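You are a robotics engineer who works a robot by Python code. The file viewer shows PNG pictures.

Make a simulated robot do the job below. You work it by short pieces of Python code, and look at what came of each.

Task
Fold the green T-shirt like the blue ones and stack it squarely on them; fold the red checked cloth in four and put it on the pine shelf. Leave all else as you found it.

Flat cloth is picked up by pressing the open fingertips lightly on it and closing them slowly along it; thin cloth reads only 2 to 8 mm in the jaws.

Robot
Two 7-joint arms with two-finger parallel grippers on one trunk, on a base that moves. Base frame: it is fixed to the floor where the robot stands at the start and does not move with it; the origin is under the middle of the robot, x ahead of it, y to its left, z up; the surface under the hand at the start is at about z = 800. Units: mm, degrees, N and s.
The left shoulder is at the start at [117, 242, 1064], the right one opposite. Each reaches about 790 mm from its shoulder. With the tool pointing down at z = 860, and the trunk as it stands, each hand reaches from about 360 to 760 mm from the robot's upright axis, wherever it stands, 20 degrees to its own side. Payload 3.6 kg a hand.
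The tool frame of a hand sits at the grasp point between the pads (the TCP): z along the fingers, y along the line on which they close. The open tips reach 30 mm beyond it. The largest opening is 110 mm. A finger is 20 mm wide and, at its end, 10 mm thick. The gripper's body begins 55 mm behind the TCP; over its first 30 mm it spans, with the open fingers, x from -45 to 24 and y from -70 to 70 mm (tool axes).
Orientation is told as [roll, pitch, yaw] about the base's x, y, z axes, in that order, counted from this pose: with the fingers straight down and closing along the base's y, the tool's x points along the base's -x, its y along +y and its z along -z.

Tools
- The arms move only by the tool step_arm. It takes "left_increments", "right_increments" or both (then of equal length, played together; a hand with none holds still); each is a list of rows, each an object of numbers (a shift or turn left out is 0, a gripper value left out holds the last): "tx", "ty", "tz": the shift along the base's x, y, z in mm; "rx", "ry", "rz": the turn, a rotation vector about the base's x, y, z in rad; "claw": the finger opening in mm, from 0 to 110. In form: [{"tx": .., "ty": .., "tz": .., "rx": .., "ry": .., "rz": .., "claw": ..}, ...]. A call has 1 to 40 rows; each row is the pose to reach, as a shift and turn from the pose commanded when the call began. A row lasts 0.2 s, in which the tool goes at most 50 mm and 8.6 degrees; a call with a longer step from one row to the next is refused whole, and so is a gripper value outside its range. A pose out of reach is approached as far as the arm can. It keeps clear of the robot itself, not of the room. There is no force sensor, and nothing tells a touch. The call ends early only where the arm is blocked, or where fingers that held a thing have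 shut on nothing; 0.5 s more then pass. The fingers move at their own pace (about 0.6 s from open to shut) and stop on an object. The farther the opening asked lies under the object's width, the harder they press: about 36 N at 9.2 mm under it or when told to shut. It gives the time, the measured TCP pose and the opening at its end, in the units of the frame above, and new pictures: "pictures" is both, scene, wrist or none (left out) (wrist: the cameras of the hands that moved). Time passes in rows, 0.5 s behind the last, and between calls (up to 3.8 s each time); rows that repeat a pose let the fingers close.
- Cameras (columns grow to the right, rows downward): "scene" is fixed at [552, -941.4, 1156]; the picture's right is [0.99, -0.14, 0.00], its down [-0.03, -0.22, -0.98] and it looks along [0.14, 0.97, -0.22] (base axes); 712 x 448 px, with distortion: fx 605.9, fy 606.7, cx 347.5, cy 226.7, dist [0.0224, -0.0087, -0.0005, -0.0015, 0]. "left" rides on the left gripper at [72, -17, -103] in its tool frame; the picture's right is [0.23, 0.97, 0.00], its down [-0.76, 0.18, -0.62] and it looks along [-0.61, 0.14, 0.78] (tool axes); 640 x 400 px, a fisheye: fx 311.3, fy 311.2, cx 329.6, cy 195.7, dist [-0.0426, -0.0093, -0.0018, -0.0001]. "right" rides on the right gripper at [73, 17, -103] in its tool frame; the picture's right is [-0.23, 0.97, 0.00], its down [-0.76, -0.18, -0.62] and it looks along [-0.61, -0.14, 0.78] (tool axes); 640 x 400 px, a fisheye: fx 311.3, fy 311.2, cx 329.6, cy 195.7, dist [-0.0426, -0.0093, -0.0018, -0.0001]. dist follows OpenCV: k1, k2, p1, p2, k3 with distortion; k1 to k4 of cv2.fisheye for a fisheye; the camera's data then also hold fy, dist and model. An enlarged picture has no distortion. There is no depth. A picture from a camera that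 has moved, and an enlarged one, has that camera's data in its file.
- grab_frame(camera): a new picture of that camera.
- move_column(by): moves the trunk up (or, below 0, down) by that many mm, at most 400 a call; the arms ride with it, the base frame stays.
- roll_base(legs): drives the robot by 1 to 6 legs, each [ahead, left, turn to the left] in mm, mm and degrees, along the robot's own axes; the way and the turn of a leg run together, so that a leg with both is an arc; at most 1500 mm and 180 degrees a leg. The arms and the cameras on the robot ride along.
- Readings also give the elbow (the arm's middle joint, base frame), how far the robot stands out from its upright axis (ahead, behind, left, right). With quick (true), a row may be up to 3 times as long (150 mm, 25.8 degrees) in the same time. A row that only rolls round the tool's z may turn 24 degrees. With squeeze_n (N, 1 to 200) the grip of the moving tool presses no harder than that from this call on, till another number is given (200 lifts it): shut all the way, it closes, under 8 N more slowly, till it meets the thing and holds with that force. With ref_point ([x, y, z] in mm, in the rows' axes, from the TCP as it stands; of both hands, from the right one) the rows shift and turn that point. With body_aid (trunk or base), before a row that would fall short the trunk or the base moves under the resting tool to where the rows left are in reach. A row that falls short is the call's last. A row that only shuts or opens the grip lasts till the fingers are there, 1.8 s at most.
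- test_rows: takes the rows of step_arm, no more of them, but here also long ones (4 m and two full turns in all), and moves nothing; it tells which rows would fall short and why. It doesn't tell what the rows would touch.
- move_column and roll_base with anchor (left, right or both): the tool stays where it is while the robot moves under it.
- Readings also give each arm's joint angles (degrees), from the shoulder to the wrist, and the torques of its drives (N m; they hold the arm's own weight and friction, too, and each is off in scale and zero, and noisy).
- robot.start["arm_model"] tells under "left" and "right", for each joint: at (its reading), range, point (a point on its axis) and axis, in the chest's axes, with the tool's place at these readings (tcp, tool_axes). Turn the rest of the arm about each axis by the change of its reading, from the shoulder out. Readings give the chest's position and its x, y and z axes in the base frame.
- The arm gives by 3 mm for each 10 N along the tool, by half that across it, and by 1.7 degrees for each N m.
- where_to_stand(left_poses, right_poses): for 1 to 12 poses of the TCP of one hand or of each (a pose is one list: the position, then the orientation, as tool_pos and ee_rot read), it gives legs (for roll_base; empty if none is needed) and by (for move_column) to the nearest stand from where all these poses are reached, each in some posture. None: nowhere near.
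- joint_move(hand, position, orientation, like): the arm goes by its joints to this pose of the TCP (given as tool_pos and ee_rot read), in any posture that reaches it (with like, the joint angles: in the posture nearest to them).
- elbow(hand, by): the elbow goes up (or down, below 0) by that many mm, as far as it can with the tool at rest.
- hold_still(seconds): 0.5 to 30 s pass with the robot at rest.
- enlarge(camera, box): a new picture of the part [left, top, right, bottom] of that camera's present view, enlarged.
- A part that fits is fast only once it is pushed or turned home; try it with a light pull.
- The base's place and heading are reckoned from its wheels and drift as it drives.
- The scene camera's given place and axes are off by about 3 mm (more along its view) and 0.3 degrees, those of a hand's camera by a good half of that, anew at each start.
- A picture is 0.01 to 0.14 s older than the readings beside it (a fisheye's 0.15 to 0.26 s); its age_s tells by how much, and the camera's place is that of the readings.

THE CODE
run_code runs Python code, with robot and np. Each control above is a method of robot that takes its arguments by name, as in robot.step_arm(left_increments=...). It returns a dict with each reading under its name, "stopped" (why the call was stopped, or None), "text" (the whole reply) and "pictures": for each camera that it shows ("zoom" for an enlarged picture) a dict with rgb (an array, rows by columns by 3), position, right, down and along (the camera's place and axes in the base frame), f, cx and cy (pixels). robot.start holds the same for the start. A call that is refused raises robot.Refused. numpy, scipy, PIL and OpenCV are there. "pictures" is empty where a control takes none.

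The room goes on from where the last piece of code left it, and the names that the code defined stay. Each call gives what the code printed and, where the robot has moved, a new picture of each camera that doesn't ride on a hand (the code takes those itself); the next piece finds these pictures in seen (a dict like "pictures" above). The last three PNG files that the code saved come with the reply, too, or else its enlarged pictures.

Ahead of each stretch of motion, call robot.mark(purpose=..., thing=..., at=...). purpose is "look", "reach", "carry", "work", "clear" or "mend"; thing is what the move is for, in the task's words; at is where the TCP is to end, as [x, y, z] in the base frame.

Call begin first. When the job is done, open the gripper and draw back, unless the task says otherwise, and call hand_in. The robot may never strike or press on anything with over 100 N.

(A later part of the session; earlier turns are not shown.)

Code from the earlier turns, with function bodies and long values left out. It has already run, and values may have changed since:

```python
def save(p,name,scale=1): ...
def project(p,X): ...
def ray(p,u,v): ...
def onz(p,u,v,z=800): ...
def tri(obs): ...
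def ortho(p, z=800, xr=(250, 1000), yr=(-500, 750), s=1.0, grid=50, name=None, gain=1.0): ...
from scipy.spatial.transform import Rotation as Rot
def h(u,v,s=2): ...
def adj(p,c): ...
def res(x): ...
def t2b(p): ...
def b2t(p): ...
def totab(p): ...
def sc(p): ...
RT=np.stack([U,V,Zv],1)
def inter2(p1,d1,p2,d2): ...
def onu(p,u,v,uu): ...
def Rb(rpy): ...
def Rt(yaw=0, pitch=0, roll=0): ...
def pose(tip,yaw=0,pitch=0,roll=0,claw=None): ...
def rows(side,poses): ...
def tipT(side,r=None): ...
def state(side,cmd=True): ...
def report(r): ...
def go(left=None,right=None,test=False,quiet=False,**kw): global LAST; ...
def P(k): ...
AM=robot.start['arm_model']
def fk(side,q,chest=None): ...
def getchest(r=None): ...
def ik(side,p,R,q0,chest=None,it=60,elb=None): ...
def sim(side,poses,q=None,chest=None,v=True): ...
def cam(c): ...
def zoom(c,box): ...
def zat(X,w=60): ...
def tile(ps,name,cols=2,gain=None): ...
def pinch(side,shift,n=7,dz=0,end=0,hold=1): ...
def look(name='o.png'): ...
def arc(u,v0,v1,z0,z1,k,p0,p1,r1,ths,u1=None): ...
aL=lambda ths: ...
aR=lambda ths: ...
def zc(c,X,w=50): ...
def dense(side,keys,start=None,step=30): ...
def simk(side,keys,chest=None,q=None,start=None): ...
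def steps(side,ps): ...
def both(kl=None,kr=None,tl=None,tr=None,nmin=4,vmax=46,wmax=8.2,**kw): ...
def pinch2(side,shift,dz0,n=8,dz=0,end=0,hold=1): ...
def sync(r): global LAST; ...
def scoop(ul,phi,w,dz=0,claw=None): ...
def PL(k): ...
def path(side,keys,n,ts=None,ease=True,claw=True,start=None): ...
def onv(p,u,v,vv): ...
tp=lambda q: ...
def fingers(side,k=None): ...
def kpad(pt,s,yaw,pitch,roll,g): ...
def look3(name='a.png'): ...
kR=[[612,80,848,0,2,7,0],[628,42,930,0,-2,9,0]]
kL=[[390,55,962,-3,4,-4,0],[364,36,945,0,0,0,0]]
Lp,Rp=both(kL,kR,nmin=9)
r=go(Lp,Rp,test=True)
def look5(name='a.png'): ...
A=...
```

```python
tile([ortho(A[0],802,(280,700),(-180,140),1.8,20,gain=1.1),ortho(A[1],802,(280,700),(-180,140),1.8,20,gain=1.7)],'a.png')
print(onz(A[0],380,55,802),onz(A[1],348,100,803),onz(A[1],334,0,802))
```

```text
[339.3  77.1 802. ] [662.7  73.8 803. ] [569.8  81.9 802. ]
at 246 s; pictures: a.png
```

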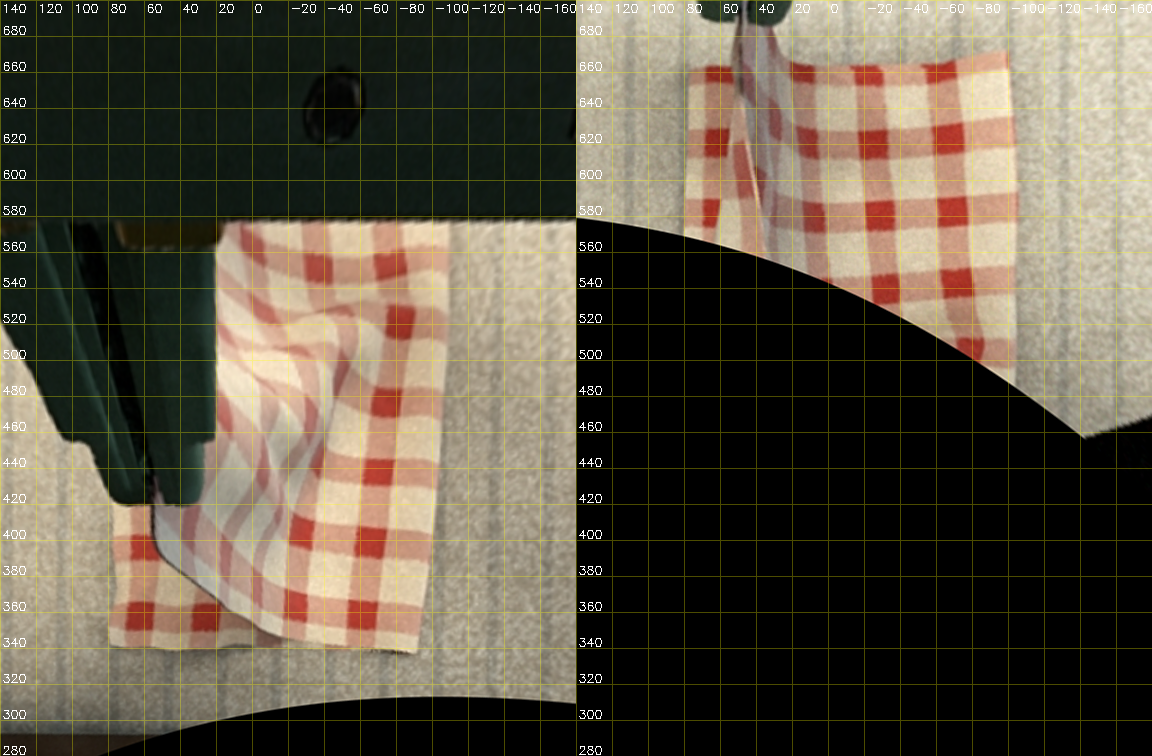

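```python
print(state('left'),state('right'))
E=[(-18,1012),(-82,1049),(-118,1031),(-148,998)]
kL=[[361,v,z-13,0,0,rl,0] for (v,z),rl in zip(E,(-3,-6,-6,-6))]
kR=[[634,v,z-5,0,-2,rl,0] for (v,z),rl in zip(E,(7,4,2,2))]
Lp,Rp=both(kL,kR,nmin=13)
print([round(np.linalg.norm(tp(a)-tp(b))) for a,b in zip(Lp,Rp)],[tp(b).round().tolist() for b in Rp])
r=go(Lp,Rp,test=True)
```

```text
[364.  36. 945.   0.   0.   0.   0.] [628.  42. 930.   0.  -2.   9.   0.]
[266, 268, 270, 272, 273, 273, 273, 273, 273, 273, 273, 273, 273] [[627.0, -66.0, 941.0], [627.0, -74.0, 955.0], [626.0, -85.0, 970.0], [625.0, -99.0, 987.0], [624.0, -115.0, 1003.0], [621.0, -134.0, 1019.0], [617.0, -156.0, 1035.0], [613.0, -178.0, 1044.0], [610.0, -199.0, 1039.0], [607.0, -218.0, 1027.0], [605.0, -232.0, 1015.0], [603.0, -242.0, 1003.0], [602.0, -249.0, 993.0]]
right hand would fall short: row 7, 8, 9, 10, 11, 12 (row 7: joint 7 at its end (1 is at the shoulder); short by 12.0 mm and 1.0 degrees; another posture of the arm reaches the last pose; with body_aid the robot looks for a place from which the rows are in reach)
at 246 s; pictures: scene
```

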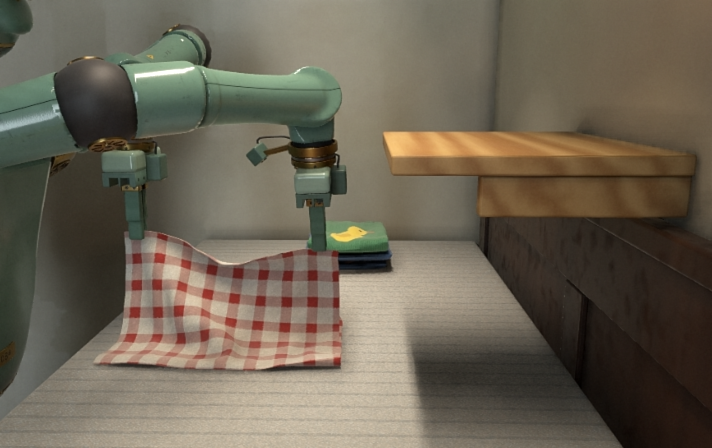

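```python
for yw,pt,rl in [(-6,-8,9),(-10,-10,9),(-10,-6,14),(-14,-12,10)]:
    kR=[[634,v,z-5,yw*f,-2+(pt+2)*f,9+(rl-9)*f,0] for (v,z),f in zip(E,(0.6,1,1,1))]
    Lp,Rp=both(kL,kR,nmin=13)
    print(yw,pt,rl); r=go(Lp,Rp,test=True)
```

```text
-6 -8 9
every row is in reach
-10 -10 9
every row is in reach
-10 -6 14
every row is in reach
-14 -12 10
every row is in reach
at 246 s; pictures: scene
```

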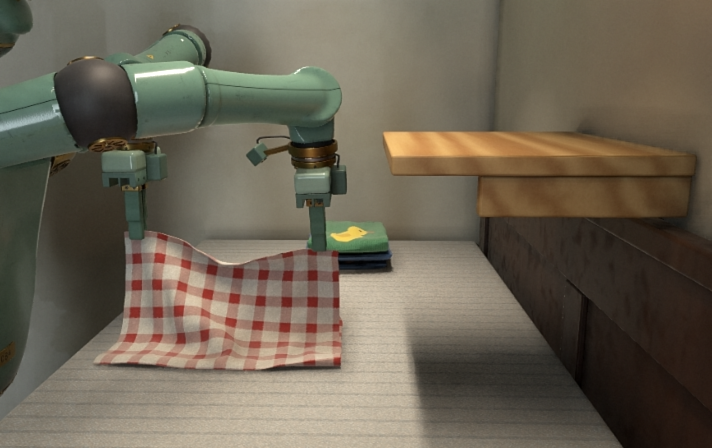

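```python
yw,pt,rl=-7,-8,9
kR=[[635,v,z-5,yw*f,-2+(pt+2)*f,9+(rl-9)*f,0] for (v,z),f in zip(E,(0.6,1,1,1))]
Lp,Rp=both(kL,kR,nmin=14)
r=go(Lp,Rp,test=True)
if 'every row' in r['text']:
    robot.mark(purpose='mend',thing='red checked cloth',at=list(map(float,Rp[-1][0])))
    go(Lp,Rp); A=look5()
```

```text
every row is in reach
t 249.3 stopped None
left tip [ 360.8 -147.4  984.8] ypr [-0.1 -0.  -6. ] err [-0.2  0.6 -0.2] open 2.0 elbow [ 362.5  162.7 1243. ] 
   q [142.2, -8.8, -95.8, 92.1, 150.9, -86.5, 120.4] tau [7.5, 5.86, 5.41, -3.6, -0.04, 0.41, 0.06]
right tip [ 635.2 -147.1  992.9] ypr [-6.9 -7.7  9.2] err [ 0.3  0.8 -0.1] open 2.0 elbow [ 378.6 -363.5 1190.1] 
   q [133.1, 27.4, -108.2, 75.9, -94.6, 95.2, -157.3] tau [16.78, -1.1, 5.3, -3.27, -0.07, -0.23, -0.05]
chest [96.1, -19.4, 1069.8] base [-3.5, -2.7, -8.9] [670.0, 280.0, 300.0, 440.0]
at 250 s; pictures: scene, a.png
```

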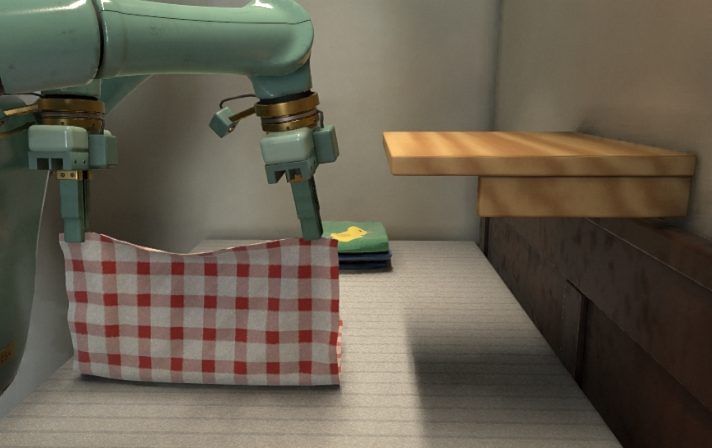

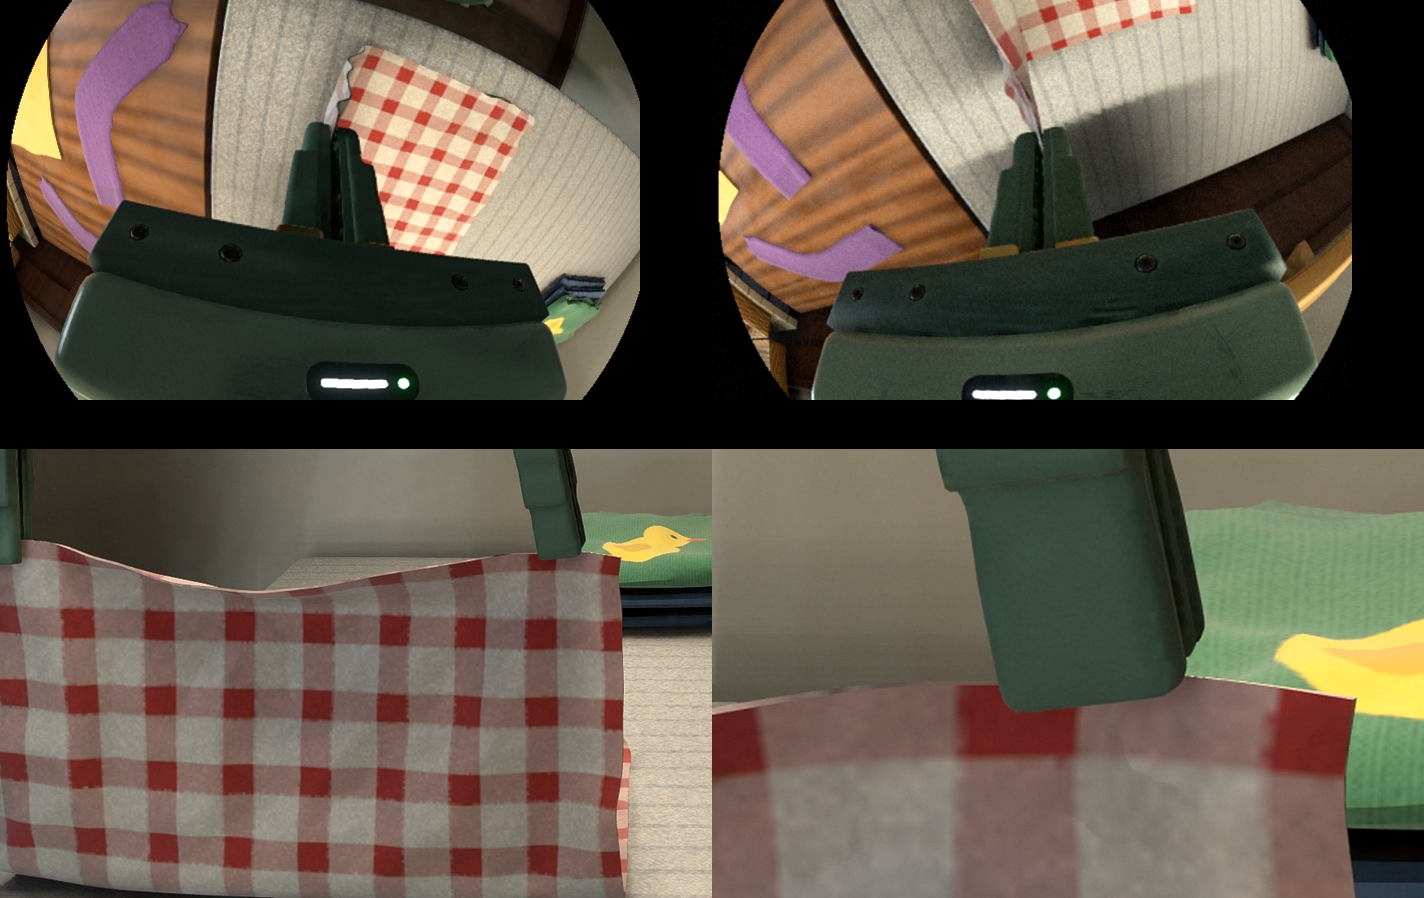

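```python
print(onz(A[0],535,122,802),onz(A[0],455,250,802),onz(A[1],1196-712,12,803))
def kedge(u,v,z,d,yaw,pitch,roll,g=0):
    R=RT.T@P([0,0,0,yaw,pitch,roll,g])[1]
    return [*(np.array([u,v,z])+d*R[:,2]),yaw,pitch,roll,g]
E2=[(-75,955),(-5,898),(42,846)]
kL=[kedge(u,v,z,13,0,0,rl) for (v,z),u,rl in zip(E2,(360,359,358),(-14,-26,-36))]
kR=[kedge(u,v,z,3,yw,pt,rl) for (v,z),u,yw,pt,rl in zip(E2,(636,637,638),(-5,-2,0),(-8,-8,-9),(6,3,0))]
Lp,Rp=both(kL,kR,nmin=13)
r=go(Lp,Rp,test=True)
if 'every row' in r['text']:
    robot.mark(purpose='work',thing='red checked cloth',at=list(map(float,Rp[-1][0])))
    go(Lp,Rp); A=look5()
    tile([ortho(A[0],803,(280,700),(-180,140),1.8,20,gain=1.1),ortho(A[1],803,(280,700),(-180,140),1.8,20,gain=1.7)],'b.png')
```

```text
[346.5  86.  802. ] [573.9  80.2 802. ] [663.4  80.6 803. ]
every row is in reach
t 253.1 stopped None
left tip [357.8  34.6 835.5] ypr [ -0.1  -0.3 -36. ] err [-0.3  0.2  0. ] open 2.0 elbow [ 348.3  447.3 1074.9] 
   q [110.1, 46.7, -107.4, 140.7, 90.0, -49.9, 109.2] tau [7.42, -0.84, 5.28, 0.54, 0.08, 0.64, 0.08]
right tip [638.9  42.4 842.9] ypr [-0.2 -9.3  0.2] err [ 0.3  0.3 -0.2] open 2.0 elbow [ 420.1 -177.5 1108.2] 
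   q [115.7, -7.3, -111.9, 52.4, -100.9, 86.8, -147.6] tau [17.64, 1.72, 4.27, -2.88, -0.29, -0.48, -0.05]
chest [95.6, -19.4, 1070.6] base [-3.5, -2.7, -8.9] [670.0, 280.0, 520.0, 300.0]
at 253 s; pictures: scene, a.png, b.png
```

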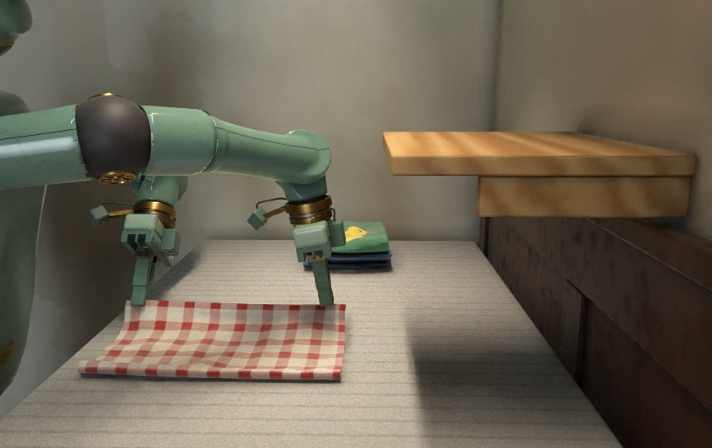

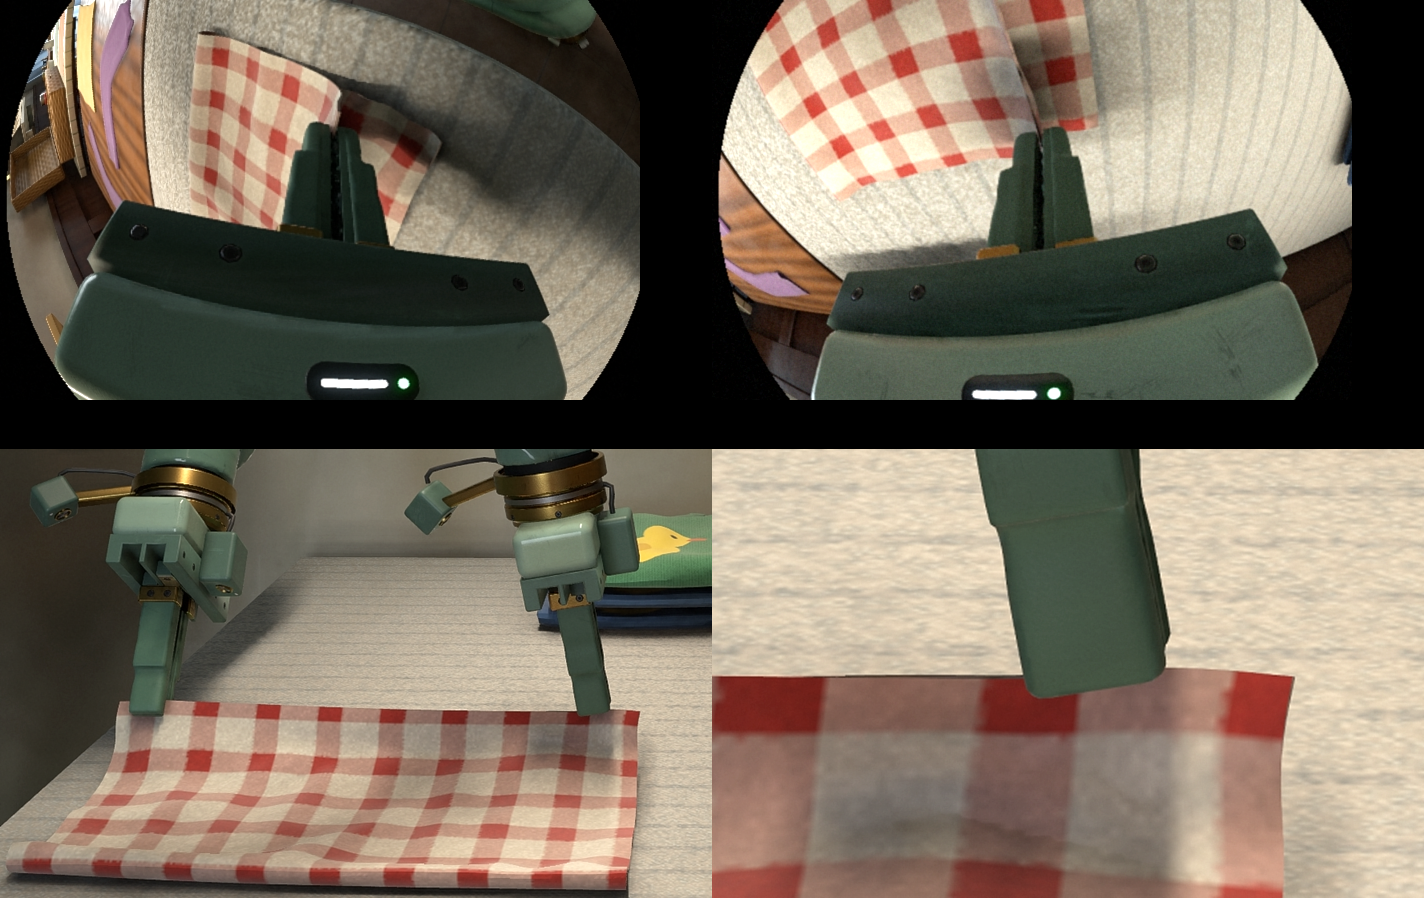

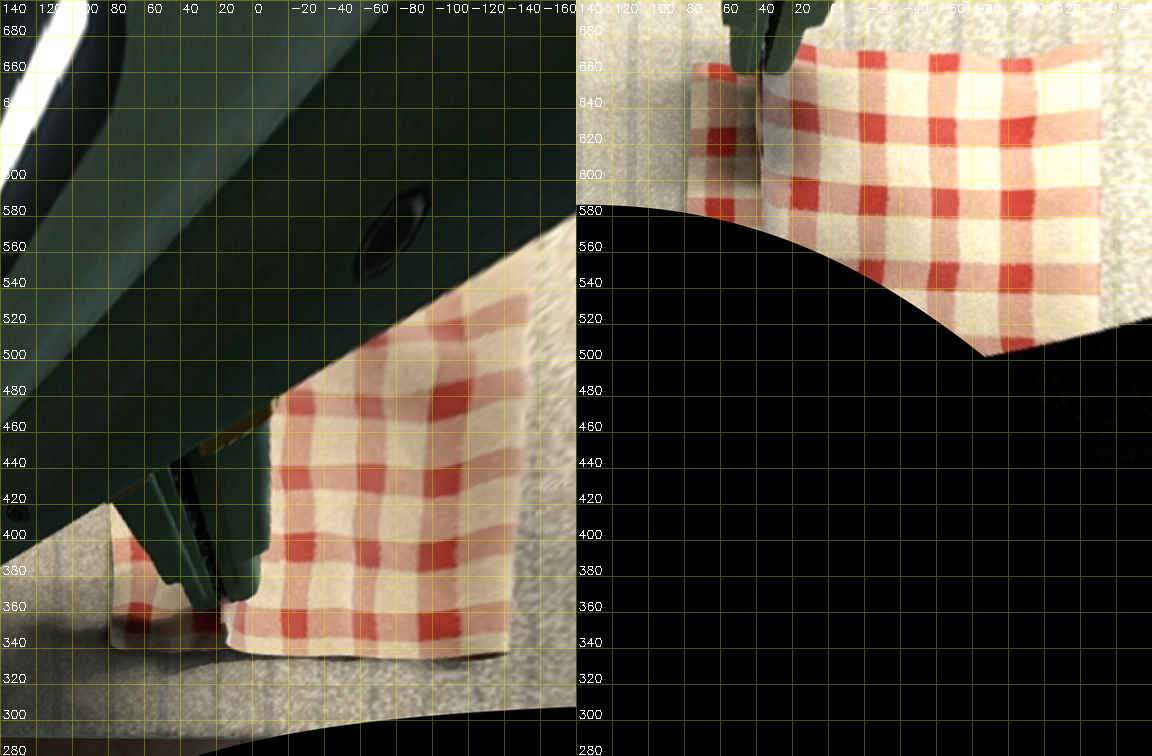

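```python
Lk=[[358.5,41,827,0,0,-38,0],[359,47,818.5,0,0,-40,0],[360,51,813,0,0,-40,0],[360,51,812.5,0,0,-40,0],[360,52,815,0,0,-40,9],[360,56,819,0,0,-40,16],[361,64,826,0,0,-39,20],[364,73,838,-3,0,-36,24],[370,80,852,-8,0,-31,28]]
Rk=[[638,49,833,0,-9,0,0],[637.5,56,822,0,-9,0,0],[637,60,813.5,0,-9,0,0],[637,60.5,812.5,0,-9,0,0],[637,61,814,0,-9,0,9],[637,62,818,0,-9,0,14],[636,62,827,0,-9,1,18],[634,58,840,-3,-9,2,22],[628,48,854,-8,-8,3,26]]
Lp=[P(k) for k in Lk]; Rp=[P(k) for k in Rk]
r=go(Lp,Rp,test=True)
if 'every row' in r['text']:
    robot.mark(purpose='work',thing='red checked cloth',at=list(map(float,Rp[3][0])))
    go(Lp,Rp)
    A=[cam('left'),cam('right'),zat(np.array([500,0,820]),130),zat(np.array([502,65,808]),45)]
    tile(A,'a.png',gain=[1.1,1.7,1.1,1.2])
    tile([ortho(A[0],803,(280,700),(-180,140),1.8,20,gain=1.1),ortho(A[1],803,(280,700),(-180,140),1.8,20,gain=1.7)],'b.png')
```

```text
every row is in reach
t 255.4 stopped None
left tip [370.3  80.7 851.7] ypr [ -7.9  -0.1 -30.9] err [ 0.2  0.6 -0.3] open 28.0 elbow [ 324.5  469.6 1096. ] 
   q [116.3, 52.6, -107.5, 137.1, 112.8, -57.8, 86.8] tau [7.45, -0.56, 5.57, 0.33, 0.14, 0.56, 0.04]
right tip [628.3  47.9 854.3] ypr [-8.1 -8.1  3.2] err [ 0.3 -0.2  0.3] open 25.8 elbow [ 420.5 -186.6 1116. ] 
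   q [116.9, -5.6, -110.1, 56.1, -100.3, 86.9, -138.1] tau [17.0, 0.8, 4.41, -2.93, -0.08, -0.19, -0.05]
chest [95.7, -19.2, 1070.6] base [-3.6, -2.7, -8.9] [660.0, 280.0, 540.0, 300.0]
at 255 s; pictures: scene, a.png, b.png
```

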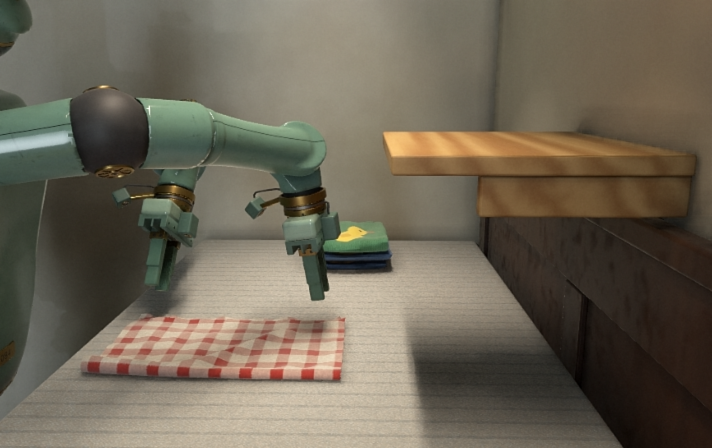

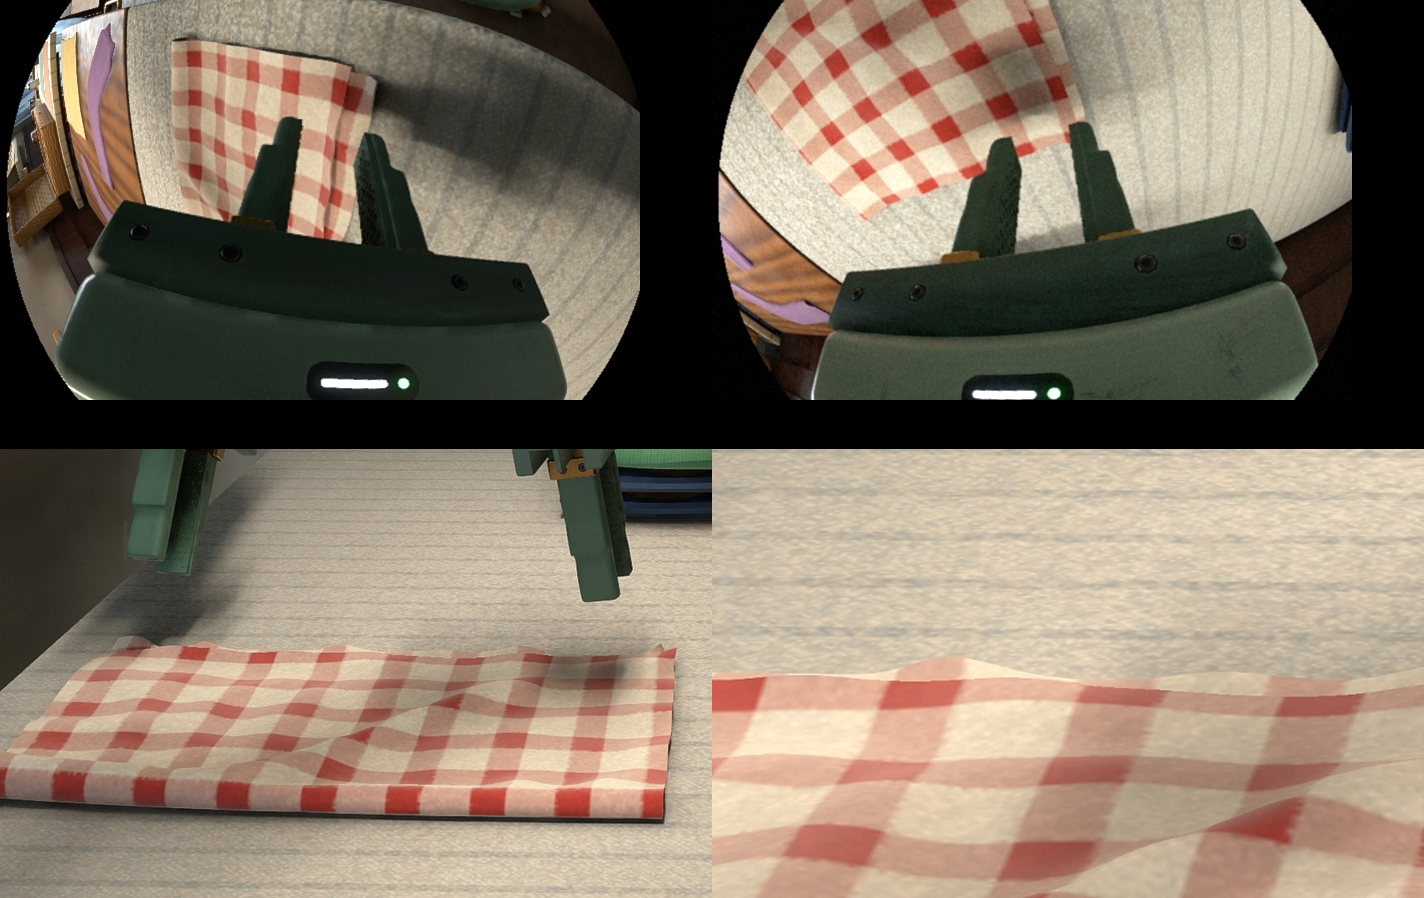

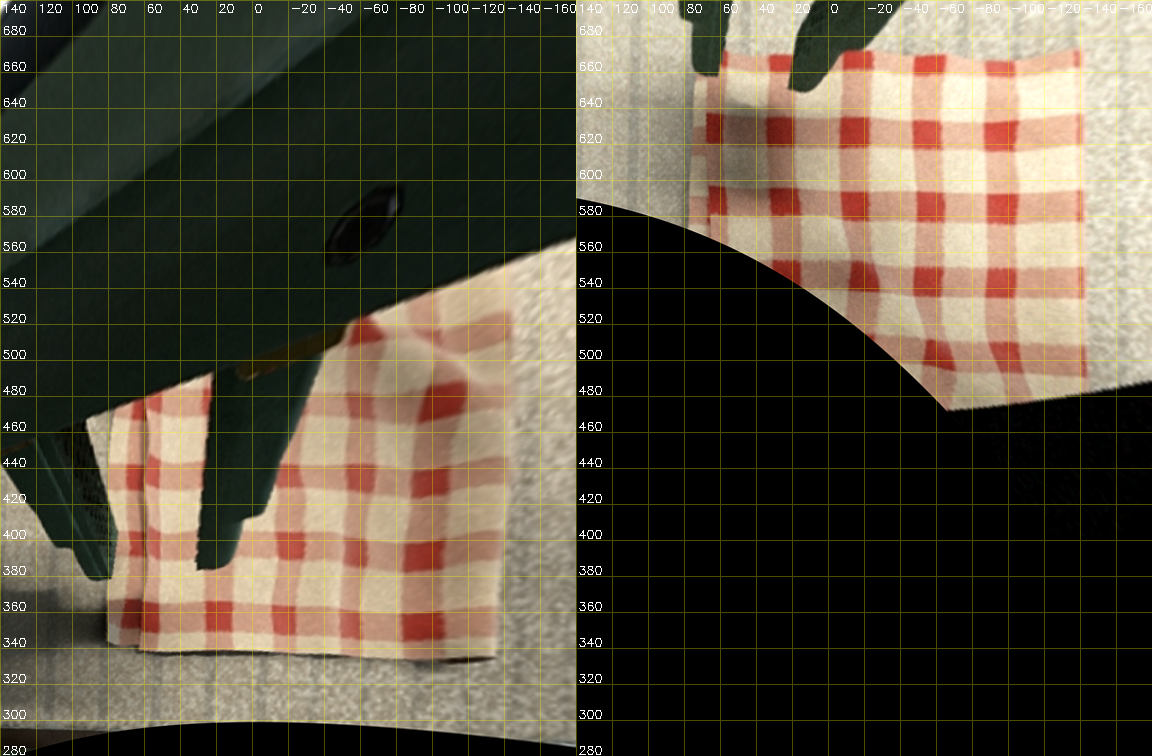

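```python
def kf(u,v,z,splay,th,g=0):
    # yaw -90, lean 'splay' about the closing axis, then turned by th about v (fingers toward +u)
    R=Rot.from_euler('y',-th,degrees=True)*Rot.from_euler('ZYX',[-90,splay,0],degrees=True)
    return [u,v,z,*R.as_euler('ZYX',degrees=True),g]
for k in (kf(0,0,0,-10,0),kf(0,0,0,-10,75),kf(0,0,0,10,75)):
    print(np.round(k,1),(RT.T@P(k)[1])[:,2].round(2))
for vc in(-75,-105):
    Ls=[kf(503,67,802,-10,0),kf(895,vc+92,1290,-10,80),kf(760,vc+92,1118,-10,70)]
    Rs=[kf(503,-119,802,10,0),kf(895,vc-94,1290,10,80),kf(760,vc-94,1118,10,70)]
    print(vc,robot.where_to_stand(left_poses=[PL(k) for k in Ls],right_poses=[PL(k) for k in Rs])['text'])
    print(vc,robot.where_to_stand(left_poses=[PL(k) for k in Ls[1:]],right_poses=[PL(k) for k in Rs[1:]])['text'])
```

```text
[  0.   0.   0. -90. -10.  -0.   0.] [-0.  -0.2 -1. ]
[  0.    0.    0.  -99.7  -2.6  75.2   0. ] [ 0.9 -0.2 -0.2]
[  0.    0.    0.  -80.3   2.6  75.2   0. ] [ 0.9  0.2 -0.2]
-75 legs: [[150.0, 0.0, 0.0], [0.0, 0.0, -15.0]]
by: 100.0
-75 legs: [[150.0, 0.0, 0.0], [0.0, 0.0, -15.0]]
by: 100.0
-105 legs: [[150.0, 0.0, 0.0], [0.0, 0.0, -15.0]]
by: 100.0
-105 legs: [[150.0, 0.0, 0.0], [0.0, 0.0, -15.0]]
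by: 100.0
at 255 s; pictures: scene
```

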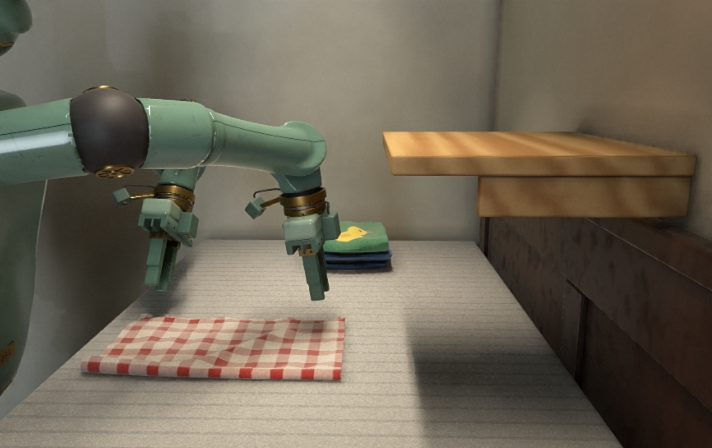

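```python
print(AM['left']['range'],AM['right']['range'])
c0,ax0=getchest(); print(b2t(c0),(RT.T@ax0).round(3))
def chest_at(du,dv,dz,rot=0):
    Rz=Rot.from_euler('z',rot,degrees=True).as_matrix(); b=np.array([-3.5,-2.7,0])
    return (b+Rz@(c0-b)+RT@np.array([du,dv,dz]),Rz@ax0)
gL=kf(503,67,802,-10,0); gR=kf(503,-119,802,10,0)
qL=simk('left',[kf(490,75,850,-10,0),gL]); qR=simk('right',[kf(520,-110,850,10,0),gR])
def plan(vc,thmax=70,ut=893):
    mk=lambda s,o:[kf(503,-26+o,1000,s,10),kf(540,(vc-26)/2+o,1200,s,35),kf(660,vc+o,1310,s,55),kf(ut,vc+o,1295,s,thmax),kf(830,vc+o,1200,s,thmax),kf(755,vc+o,1118,s,min(thmax,65))]
    return mk(-10,93),mk(10,-93)
for du,dv,dz,rot,vc in [(0,0,200,0,-75),(30,0,200,0,-75),(30,-80,200,0,-100)]:
    print('----',du,dv,dz,rot,vc); a,b=plan(vc,80)
    simk('left',a,chest_at(du,dv,dz,rot),qL,gL); simk('right',b,chest_at(du,dv,dz,rot),qR,gR)
```

```text
[[-66.0, 170.0], [-23.0, 147.0], [-147.0, 147.0], [2.0, 144.0], [-164.0, 164.0], [-164.0, 164.0], [-172.0, 172.0]] [[-66.0, 170.0], [-23.0, 147.0], [-147.0, 147.0], [2.0, 144.0], [-164.0, 164.0], [-164.0, 164.0], [-172.0, 172.0]]
[  97.5   -3.5 1070.6] [[ 1.  -0.   0.3]
 [ 0.   1.   0. ]
 [-0.3 -0.   1. ]]
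  left [490.  75. 850.] e 0.0 [112.  33. -97. 109. 122. -90.  12.] elb [ 391.  384. 1091.] wr [ 490.  113. 1067.]
  left [503.  67. 802.] e 0.0 [105.  30. -98. 105. 115. -86.   9.] elb [ 399.  372. 1060.] wr [ 503.  105. 1019.]
  right [ 520. -110.  850.] e 0.0 [ 117.   35. -105.  104. -103.   84.  -48.] elb [ 385. -400. 1113.] wr [ 520. -148. 1067.]
  right [ 503. -119.  802.] e 0.0 [ 112.   37. -107.  108. -108.   79.  -43.] elb [ 382. -411. 1088.] wr [ 503. -157. 1019.]
---- 0 0 200 0 -75
  left [ 503.   67. 1000.] e 0.0 [105.  32. -99. 114. 101. -84.  17.] elb [ 393.  382. 1256.] wr [ 465.  105. 1213.]
  left [ 540.    42.5 1200. ] e 0.0 [127.  30. -91. 119. 104. -94.  27.] elb [ 381.  368. 1369.] wr [ 416.   81. 1377.]
  left [ 660.   18. 1310.] e 0.0 [127.  21. -86.  97.  87. -90.  11.] elb [ 395.  326. 1378.] wr [ 483.   56. 1434.]
  left [ 893.   18. 1295.] e 0.1 [112.  -5. -90.  28.  47. -31. -25.] elb [ 422.  185. 1302.] wr [ 680.   56. 1333.]
  left [ 830.   18. 1200.] e 0.0 [103.  12. -91.  66.  24. -52.   9.] elb [ 426.  274. 1250.] wr [ 617.   56. 1238.]
  left [ 755.   18. 1118.] e 0.0 [ 99.  18. -91.  85.  40. -68.  11.] elb [ 419.  309. 1230.] wr [ 559.   56. 1210.]
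  right [ 503. -119. 1000.] e 0.0 [ 113.   39. -109.  117. -120.   74.  -32.] elb [ 375. -421. 1290.] wr [ 465. -157. 1213.]
  right [ 540.  -143.5 1200. ] e 0.0 [ 136.   47. -101.  126. -123.   83.  -34.] elb [ 320. -455. 1378.] wr [ 416. -182. 1378.]
  right [ 660. -168. 1310.] e 0.0 [ 138.   45. -100.  107. -130.   73.  -44.] elb [ 324. -444. 1390.] wr [ 483. -206. 1434.]
  right [ 893. -168. 1295.] e 0.0 [ 114.   20.  -94.   50. -145.   28.  -39.] elb [ 417. -325. 1309.] wr [ 680. -206. 1333.]
  right [ 830. -168. 1200.] e 22.5 [  97.   33.  -76.   75. -162.   40.  -44.] elb [ 392. -390. 1228.] wr [ 627. -223. 1256.]
  right [ 755. -168. 1118.] e 11.0 [ 115.   38. -112.   94. -162.   47.  -15.] elb [ 378. -416. 1298.] wr [ 566. -209. 1221.]
---- 30 0 200 0 -75
  left [ 503.   67. 1000.] e 0.0 [ 105.   34. -100.  120.   99.  -84.   23.] elb [ 421.  388. 1258.] wr [ 465.  105. 1213.]
  left [ 540.    42.5 1200. ] e 0.0 [129.  30. -91. 124. 106. -96.  33.] elb [ 406.  370. 1379.] wr [ 416.   81. 1377.]
  left [ 660.   18. 1310.] e 0.0 [129.  23. -86. 103.  90. -93.  17.] elb [ 418.  334. 1386.] wr [ 483.   56. 1434.]
  left [ 893.   18. 1295.] e 0.2 [113.   5. -90.  50.  40. -44.  -9.] elb [ 456.  238. 1304.] wr [ 679.   56. 1333.]
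  left [ 830.   18. 1200.] e 0.0 [102.  16. -90.  77.  24. -60.  12.] elb [ 453.  295. 1246.] wr [ 617.   56. 1238.]
  left [ 755.   18. 1118.] e 0.0 [ 98.  21. -90.  93.  40. -75.  15.] elb [ 445.  322. 1224.] wr [ 559.   56. 1210.]
  right [ 503. -119. 1000.] e 0.0 [ 113.   41. -109.  124. -124.   75.  -26.] elb [ 400. -428. 1290.] wr [ 465. -157. 1213.]
  right [ 540.  -143.5 1200. ] e 0.0 [ 138.   49. -101.  132. -124.   86.  -31.] elb [ 342. -461. 1381.] wr [ 416. -182. 1378.]
  right [ 660. -168. 1310.] e 0.0 [ 140.   48. -100.  114. -131.   76.  -42.] elb [ 341. -455. 1392.] wr [ 483. -206. 1434.]
  right [ 893. -168. 1295.] e 0.1 [ 116.   27.  -95.   65. -155.   35.  -31.] elb [ 435. -359. 1313.] wr [ 680. -206. 1333.]
  right [ 830. -168. 1200.] e 63.0 [  88.   41.  -64.   87. -162.   51.  -53.] elb [ 393. -427. 1201.] wr [ 624. -261. 1257.]
  right [ 755. -168. 1118.] e 17.4 [ 118.   41. -114.  101. -162.   50.  -14.] elb [ 397. -429. 1308.] wr [ 570. -211. 1227.]
---- 30 -80 200 0 -100
  left [ 503.   67. 1000.] e 0.0 [104.  49. -99. 125. 100. -84.  12.] elb [ 371.  376. 1254.] wr [ 465.  105. 1213.]
  left [ 540.   30. 1200.] e 0.0 [128.  44. -89. 130. 107. -95.  25.] elb [ 372.  354. 1357.] wr [ 416.   68. 1377.]
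  left [ 660.   -7. 1310.] e 0.0 [128.  33. -84. 109.  90. -92.  12.] elb [ 402.  302. 1372.] wr [ 483.   31. 1434.]
  left [ 893.   -7. 1295.] e 0.1 [111.  14. -86.  58.  39. -44. -13.] elb [ 453.  208. 1295.] wr [ 680.   31. 1333.]
  left [ 830.   -7. 1200.] e 0.0 [ 99.  24. -84.  83.  23. -57.   6.] elb [ 440.  260. 1231.] wr [ 617.   31. 1238.]
  left [ 755.   -7. 1118.] e 0.0 [ 94.  30. -85.  99.  39. -72.   9.] elb [ 425.  288. 1212.] wr [ 559.   31. 1210.]
  right [ 503. -119. 1000.] e 0.0 [ 112.   26. -107.  117. -124.   77.  -18.] elb [ 439. -435. 1289.] wr [ 465. -157. 1213.]
  right [ 540. -156. 1200.] e 0.0 [ 137.   35.  -99.  127. -125.   87.  -22.] elb [ 382. -480. 1403.] wr [ 416. -194. 1378.]
  right [ 660. -193. 1310.] e 0.0 [ 141.   38. -100.  111. -133.   78.  -35.] elb [ 365. -495. 1412.] wr [ 483. -231. 1434.]
  right [ 893. -193. 1295.] e 0.1 [ 117.   20.  -98.   62. -159.   39.  -26.] elb [ 446. -401. 1320.] wr [ 680. -231. 1333.]
  right [ 830. -193. 1200.] e 71.0 [ 141.   19. -145.   85. -162.   35.   23.] elb [ 405. -410. 1422.] wr [ 625. -273. 1294.]
  right [ 755. -193. 1118.] e 18.5 [ 135.   21. -138.   99. -162.   46.   16.] elb [ 418. -418. 1392.] wr [ 569. -232. 1229.]
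at 255 s; pictures: none, as the robot has not moved
```

```python
for u in(820,850,870,890):
    for th in(70,85):
        t1=robot.where_to_stand(left_poses=[PL(kf(u,18,1285,-10,th))])['text'].replace('\n',' ')
        t2=robot.where_to_stand(right_poses=[PL(kf(u,-168,1285,10,th))])['text'].replace('\n',' ')
        print(u,th,'L',t1,'| R',t2)
print([k for k in robot.start.keys()])
```

```text
820 70 L legs: [[75.0, -75.0, 0.0], [0.0, 0.0, -15.0]] by: 0.0 | R legs: [[75.0, 0.0, 0.0], [0.0, 0.0, 15.0]] by: 0.0
820 85 L legs: [[75.0, -75.0, 0.0]] by: 100.0 | R legs: [[75.0, 0.0, 0.0]] by: 0.0
850 70 L legs: [[75.0, -75.0, 0.0], [0.0, 0.0, -15.0]] by: 100.0 | R legs: [[150.0, 0.0, 0.0]] by: 100.0
850 85 L legs: [[75.0, 0.0, 0.0], [0.0, 0.0, -15.0]] by: 0.0 | R legs: [[75.0, 0.0, 0.0], [0.0, 0.0, 15.0]] by: 0.0
870 70 L legs: [[75.0, 0.0, 0.0], [0.0, 0.0, -30.0]] by: 0.0 | R legs: [[150.0, 0.0, 0.0]] by: 100.0
870 85 L legs: [[75.0, -75.0, 0.0], [0.0, 0.0, -15.0]] by: 0.0 | R legs: [[75.0, 0.0, 0.0], [0.0, 0.0, 15.0]] by: 0.0
890 70 L legs: [[150.0, 0.0, 0.0], [0.0, 0.0, -15.0]] by: 100.0 | R legs: [[150.0, 0.0, 0.0], [0.0, 0.0, 15.0]] by: 100.0
890 85 L legs: [[75.0, 0.0, 0.0], [0.0, 0.0, -30.0]] by: 0.0 | R legs: [[150.0, 0.0, 0.0]] by: 100.0
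['stopped', 'text', 't', 'left_tool_pos', 'left_ee_rot', 'left_opening', 'left_joint angles', 'left_joint torques', 'left_elbow', 'right_tool_pos', 'right_ee_rot', 'right_opening', 'right_joint angles', 'right_joint torques', 'right_elbow', 'trunk travel left (down, up)', 'robot x, y, heading', 'stands out', 'chest position', 'chest axes', 'pictures', 'arm_model']
at 255 s; pictures: scene
```

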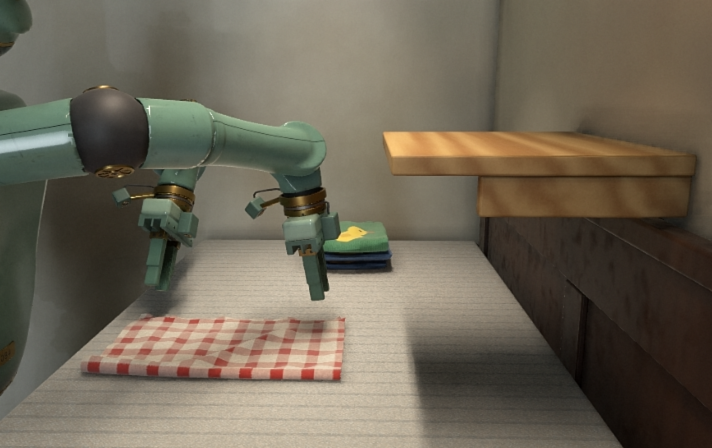

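```python
def tst(side,keys):
    r=robot.test_rows(**{side+'_increments':rows(side,[P(k) for k in keys])}); return r['text']
for z in(1100,1285,1450):
    for u in(860,890,915,935):
        t=tst('left',[kf(480,150,900,0,20),kf(600,242,z,0,60),kf(u,242,z,0,90)])
        print(z,u,t[-230:])
```

```text
1100 860 every row is in reach
1100 890 every row is in reach
1100 915 every row is in reach
1100 935 every row is in reach
1285 860 every row is in reach
1285 890 every row is in reach
1285 915 s stretched; short by 21.0 mm and 2.0 degrees; no clear posture reaches the last pose from here; it does with the base 100.0 mm ahead and 0.0 to the left; with body_aid the robot looks for a place from which the rows are in reach)
1285 935 s stretched; short by 45.0 mm and 4.0 degrees; no clear posture reaches the last pose from here; it does with the base 100.0 mm ahead and 0.0 to the left; with body_aid the robot looks for a place from which the rows are in reach)
1450 860 and 14.0 degrees; no clear posture reaches the last pose from here; it does with the base 100.0 mm ahead and 0.0 to the left and the trunk moved by 150.0; with body_aid the robot looks for a place from which the rows are in reach)
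1450 890 and 18.0 degrees; no clear posture reaches the last pose from here; it does with the base 100.0 mm ahead and 0.0 to the left and the trunk moved by 150.0; with body_aid the robot looks for a place from which the rows are in reach)
1450 915 stretched; short by 190.0 mm and 20.0 degrees; no clear posture reaches the last pose from here; it does with the base 200.0 mm ahead and 0.0 to the left; with body_aid the robot looks for a place from which the rows are in reach)
1450 935 stretched; short by 221.0 mm and 22.0 degrees; no clear posture reaches the last pose from here; it does with the base 200.0 mm ahead and 0.0 to the left; with body_aid the robot looks for a place from which the rows are in reach)
at 255 s; pictures: scene
```

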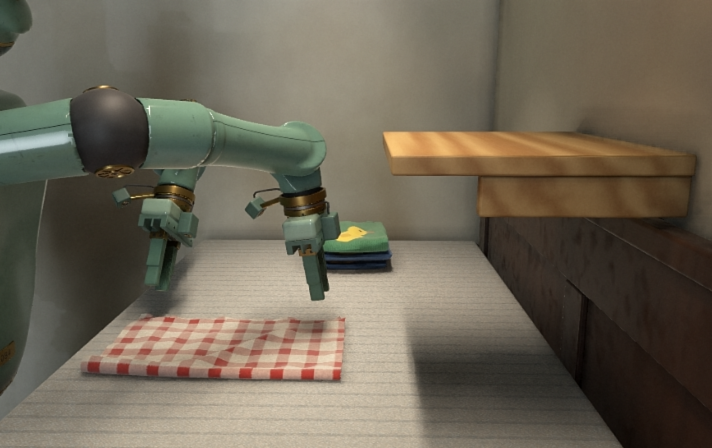

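```python
l=cam('left'); s1=zoom('scene',[0,0,280,448]); 
l1=zoom('left',[20,0,240,220]); l2=zoom('left',[330,0,620,160])
tile([l,s1,l1,l2],'a.png',gain=[1.3,1.5,1.2,2.2])
print(l['position'])
```

```text
[305.2 143.9 975. ]
at 255 s; pictures: a.png
```

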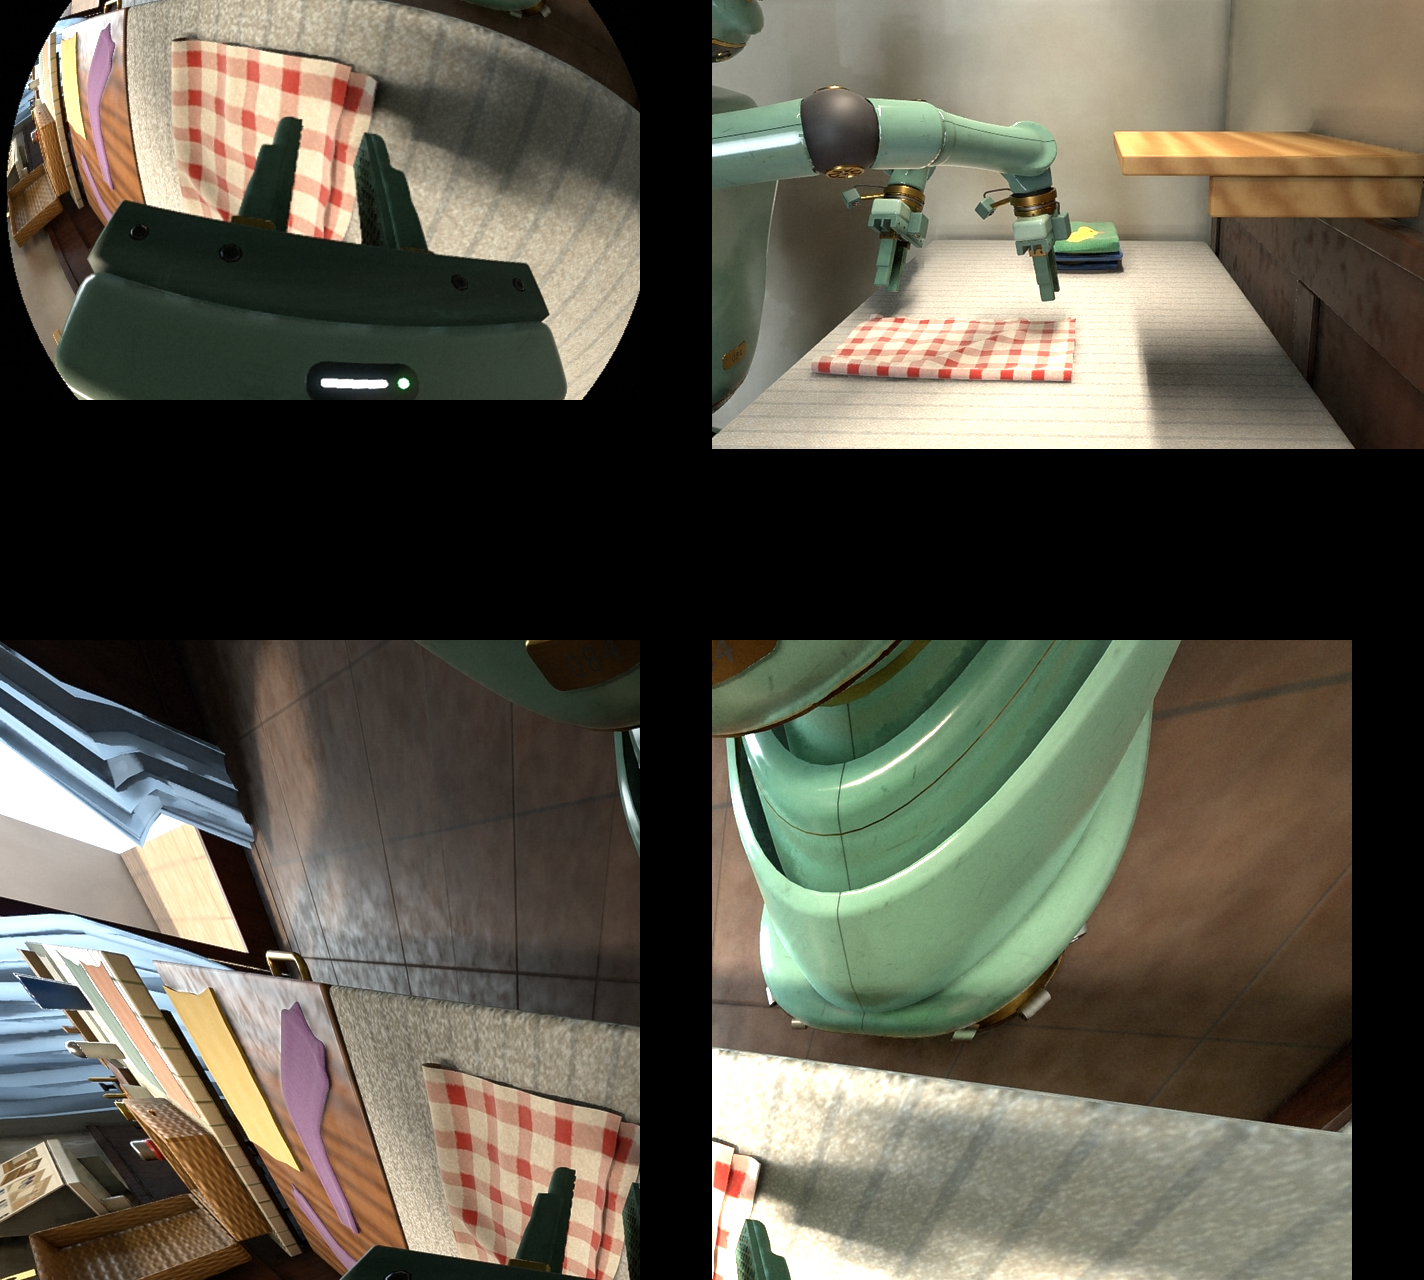

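```python
print('table edge',[onz(l2,x-712,y-640,800).round() for x,y in[(715,1048),(1000,1086),(1340,1131)]])
for z in(60,150,250): print(z,'base front',[onz(l2,x-712,y-640,z).round() for x,y in[(800,1029),(880,1036),(965,1039),(1045,1005)]])
print('belly',[onv(s1,x-712,y,-3).round() for x,y in[(779,185),(770,250),(762,320),(745,380),(725,415),(714,428)]],[onv(s1,x-712,y,60).round() for x,y in[(779,185),(770,250),(762,320),(745,380)]])
print('dresser',[onz(l1,x,y-640,z).round() for x,y,z in[(330,985,790),(160,963,790),(290,953,720)]])
print('chest low',[onz(l2,x-712,y-640,z).round() for x,y,z in[(735,737,820),(840,893,450),(840,893,550)]])
```

```text
table edge [array([294.,  43., 800.]), array([297., 171., 800.]), array([299., 254., 800.])]
60 base front [array([ 193., -154.,   60.]), array([196.,  30.,  60.]), array([192., 189.,  60.]), array([139., 285.,  60.])]
150 base front [array([ 204., -125.,  150.]), array([207.,  41., 150.]), array([203., 184., 150.]), array([155., 271., 150.])]
250 base front [array([216., -92., 250.]), array([218.,  53., 250.]), array([215., 179., 250.]), array([173., 255., 250.])]
belly [array([ 256.,   -3., 1031.]), array([233.,  -3., 936.]), array([210.,  -3., 830.]), array([174.,  -3., 733.]), array([136.,  -3., 674.]), array([116.,  -3., 652.])] [array([ 223.,   60., 1021.]), array([198.,  60., 920.]), array([174.,  60., 805.]), array([135.,  60., 701.])]
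dresser [array([ 284., -279.,  790.]), array([ 272., -823.,  790.]), array([ 245., -523.,  720.])]
chest low [array([214.,  51., 820.]), array([119., -14., 450.]), array([155.,  16., 550.])]
at 255 s; pictures: none, as the robot has not moved
```

```python
ch=chest_at(40,-85,0)
def plan(vc,ut=900,sL=-10,sR=10):
    mk=lambda s,o:[kf(503,-26+o,985,s,5),kf(520,-50+o,1120,s,28),kf(600,vc+10+o,1245,s,58),kf(730,vc+o,1275,s,78),kf(ut,vc+o,1262,s,86),kf(835,vc+o,1190,s,78),kf(762,vc+o,1120,s,66),kf(680,vc+o,1150,s,62)]
    return mk(sL,93),mk(sR,-93)
qL=simk('left',[kf(490,75,850,-10,0),gL],ch,None,state('left')+[40,-85,0,0,0,0,0]); qR=simk('right',[kf(520,-110,850,10,0),gR],ch,None,state('right')+[40,-85,0,0,0,0,0])
a,b=plan(-108)
simk('left',a,ch,qL,gL); simk('right',b,ch,qR,gR)
```

```text
left [490.  75. 850.] e 0.0 [113.  51. -99. 123. 122. -90.   8.] elb [ 373.  377. 1091.] wr [ 490.  113. 1067.]
  left [503.  67. 802.] e 0.0 [ 106.   48. -100.  119.  114.  -85.    6.] elb [ 386.  366. 1064.] wr [ 503.  105. 1019.]
  right [ 520. -110.  850.] e 0.0 [ 116.   23. -101.  106. -106.   83.  -32.] elb [ 452. -426. 1112.] wr [ 520. -148. 1067.]
  right [ 503. -119.  802.] e 0.0 [ 111.   25. -105.  111. -111.   79.  -27.] elb [ 452. -434. 1085.] wr [ 503. -157. 1019.]
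  left [503.  67. 985.] e 0.0 [ 131.   48.  -94.  118.  142. -101.   12.] elb [ 364.  366. 1164.] wr [ 484.  105. 1201.]
  left [ 520.   43. 1120.] e 0.0 [ 146.   43.  -87.  116.  139. -105.   17.] elb [ 341.  347. 1227.] wr [ 418.   81. 1311.]
  left [ 600.   -5. 1245.] e 0.0 [ 147.   32.  -81.  105.  111. -101.   12.] elb [ 361.  297. 1253.] wr [ 416.   33. 1360.]
  left [ 730.  -15. 1275.] e 0.0 [133.  26. -80.  91.  73. -82.  -3.] elb [ 412.  267. 1206.] wr [ 518.   23. 1320.]
  left [ 900.  -15. 1262.] e 0.0 [125.   6. -82.  40.  57. -41. -34.] elb [ 450.  158. 1172.] wr [ 684.   23. 1277.]
  left [ 835.  -15. 1190.] e 0.0 [121.  20. -82.  74.  56. -63. -12.] elb [ 446.  235. 1149.] wr [ 623.   23. 1235.]
  left [ 762.  -15. 1120.] e 0.0 [120.  28. -83.  94.  69. -79.   1.] elb [ 435.  273. 1140.] wr [ 564.   23. 1208.]
  left [ 680.  -15. 1150.] e 0.0 [128.  31. -82. 107.  85. -93.  11.] elb [ 413.  292. 1176.] wr [ 489.   23. 1252.]
  right [ 503. -119.  985.] e 0.0 [131.  26. -94. 110. -98.  95. -36.] elb [ 423. -440. 1190.] wr [ 484. -157. 1201.]
  right [ 520. -143. 1120.] e 0.0 [ 149.   30.  -90.  111. -104.   99.  -39.] elb [ 365. -461. 1260.] wr [ 418. -181. 1311.]
  right [ 600. -191. 1245.] e 0.0 [ 156.   36.  -93.  107. -121.   90.  -46.] elb [ 329. -491. 1272.] wr [ 416. -229. 1360.]
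  right [ 730. -201. 1275.] e 0.0 [ 145.   33.  -96.   94. -142.   69.  -40.] elb [ 374. -476. 1238.] wr [ 518. -239. 1320.]
  right [ 900. -201. 1262.] e 0.0 [ 128.   13.  -92.   46. -137.   38.  -51.] elb [ 444. -372. 1184.] wr [ 684. -239. 1277.]
  right [ 835. -201. 1190.] e 0.0 [ 130.   27.  -96.   78. -148.   54.  -37.] elb [ 425. -443. 1181.] wr [ 623. -239. 1235.]
  right [ 762. -201. 1120.] e 0.0 [ 132.   34.  -99.   97. -145.   66.  -35.] elb [ 406. -480. 1182.] wr [ 564. -239. 1208.]
  right [ 680. -201. 1150.] e 0.0 [ 141.   39.  -98.  110. -138.   78.  -36.] elb [ 373. -502. 1215.] wr [ 489. -239. 1252.]
at 255 s; pictures: none, as the robot has not moved
```

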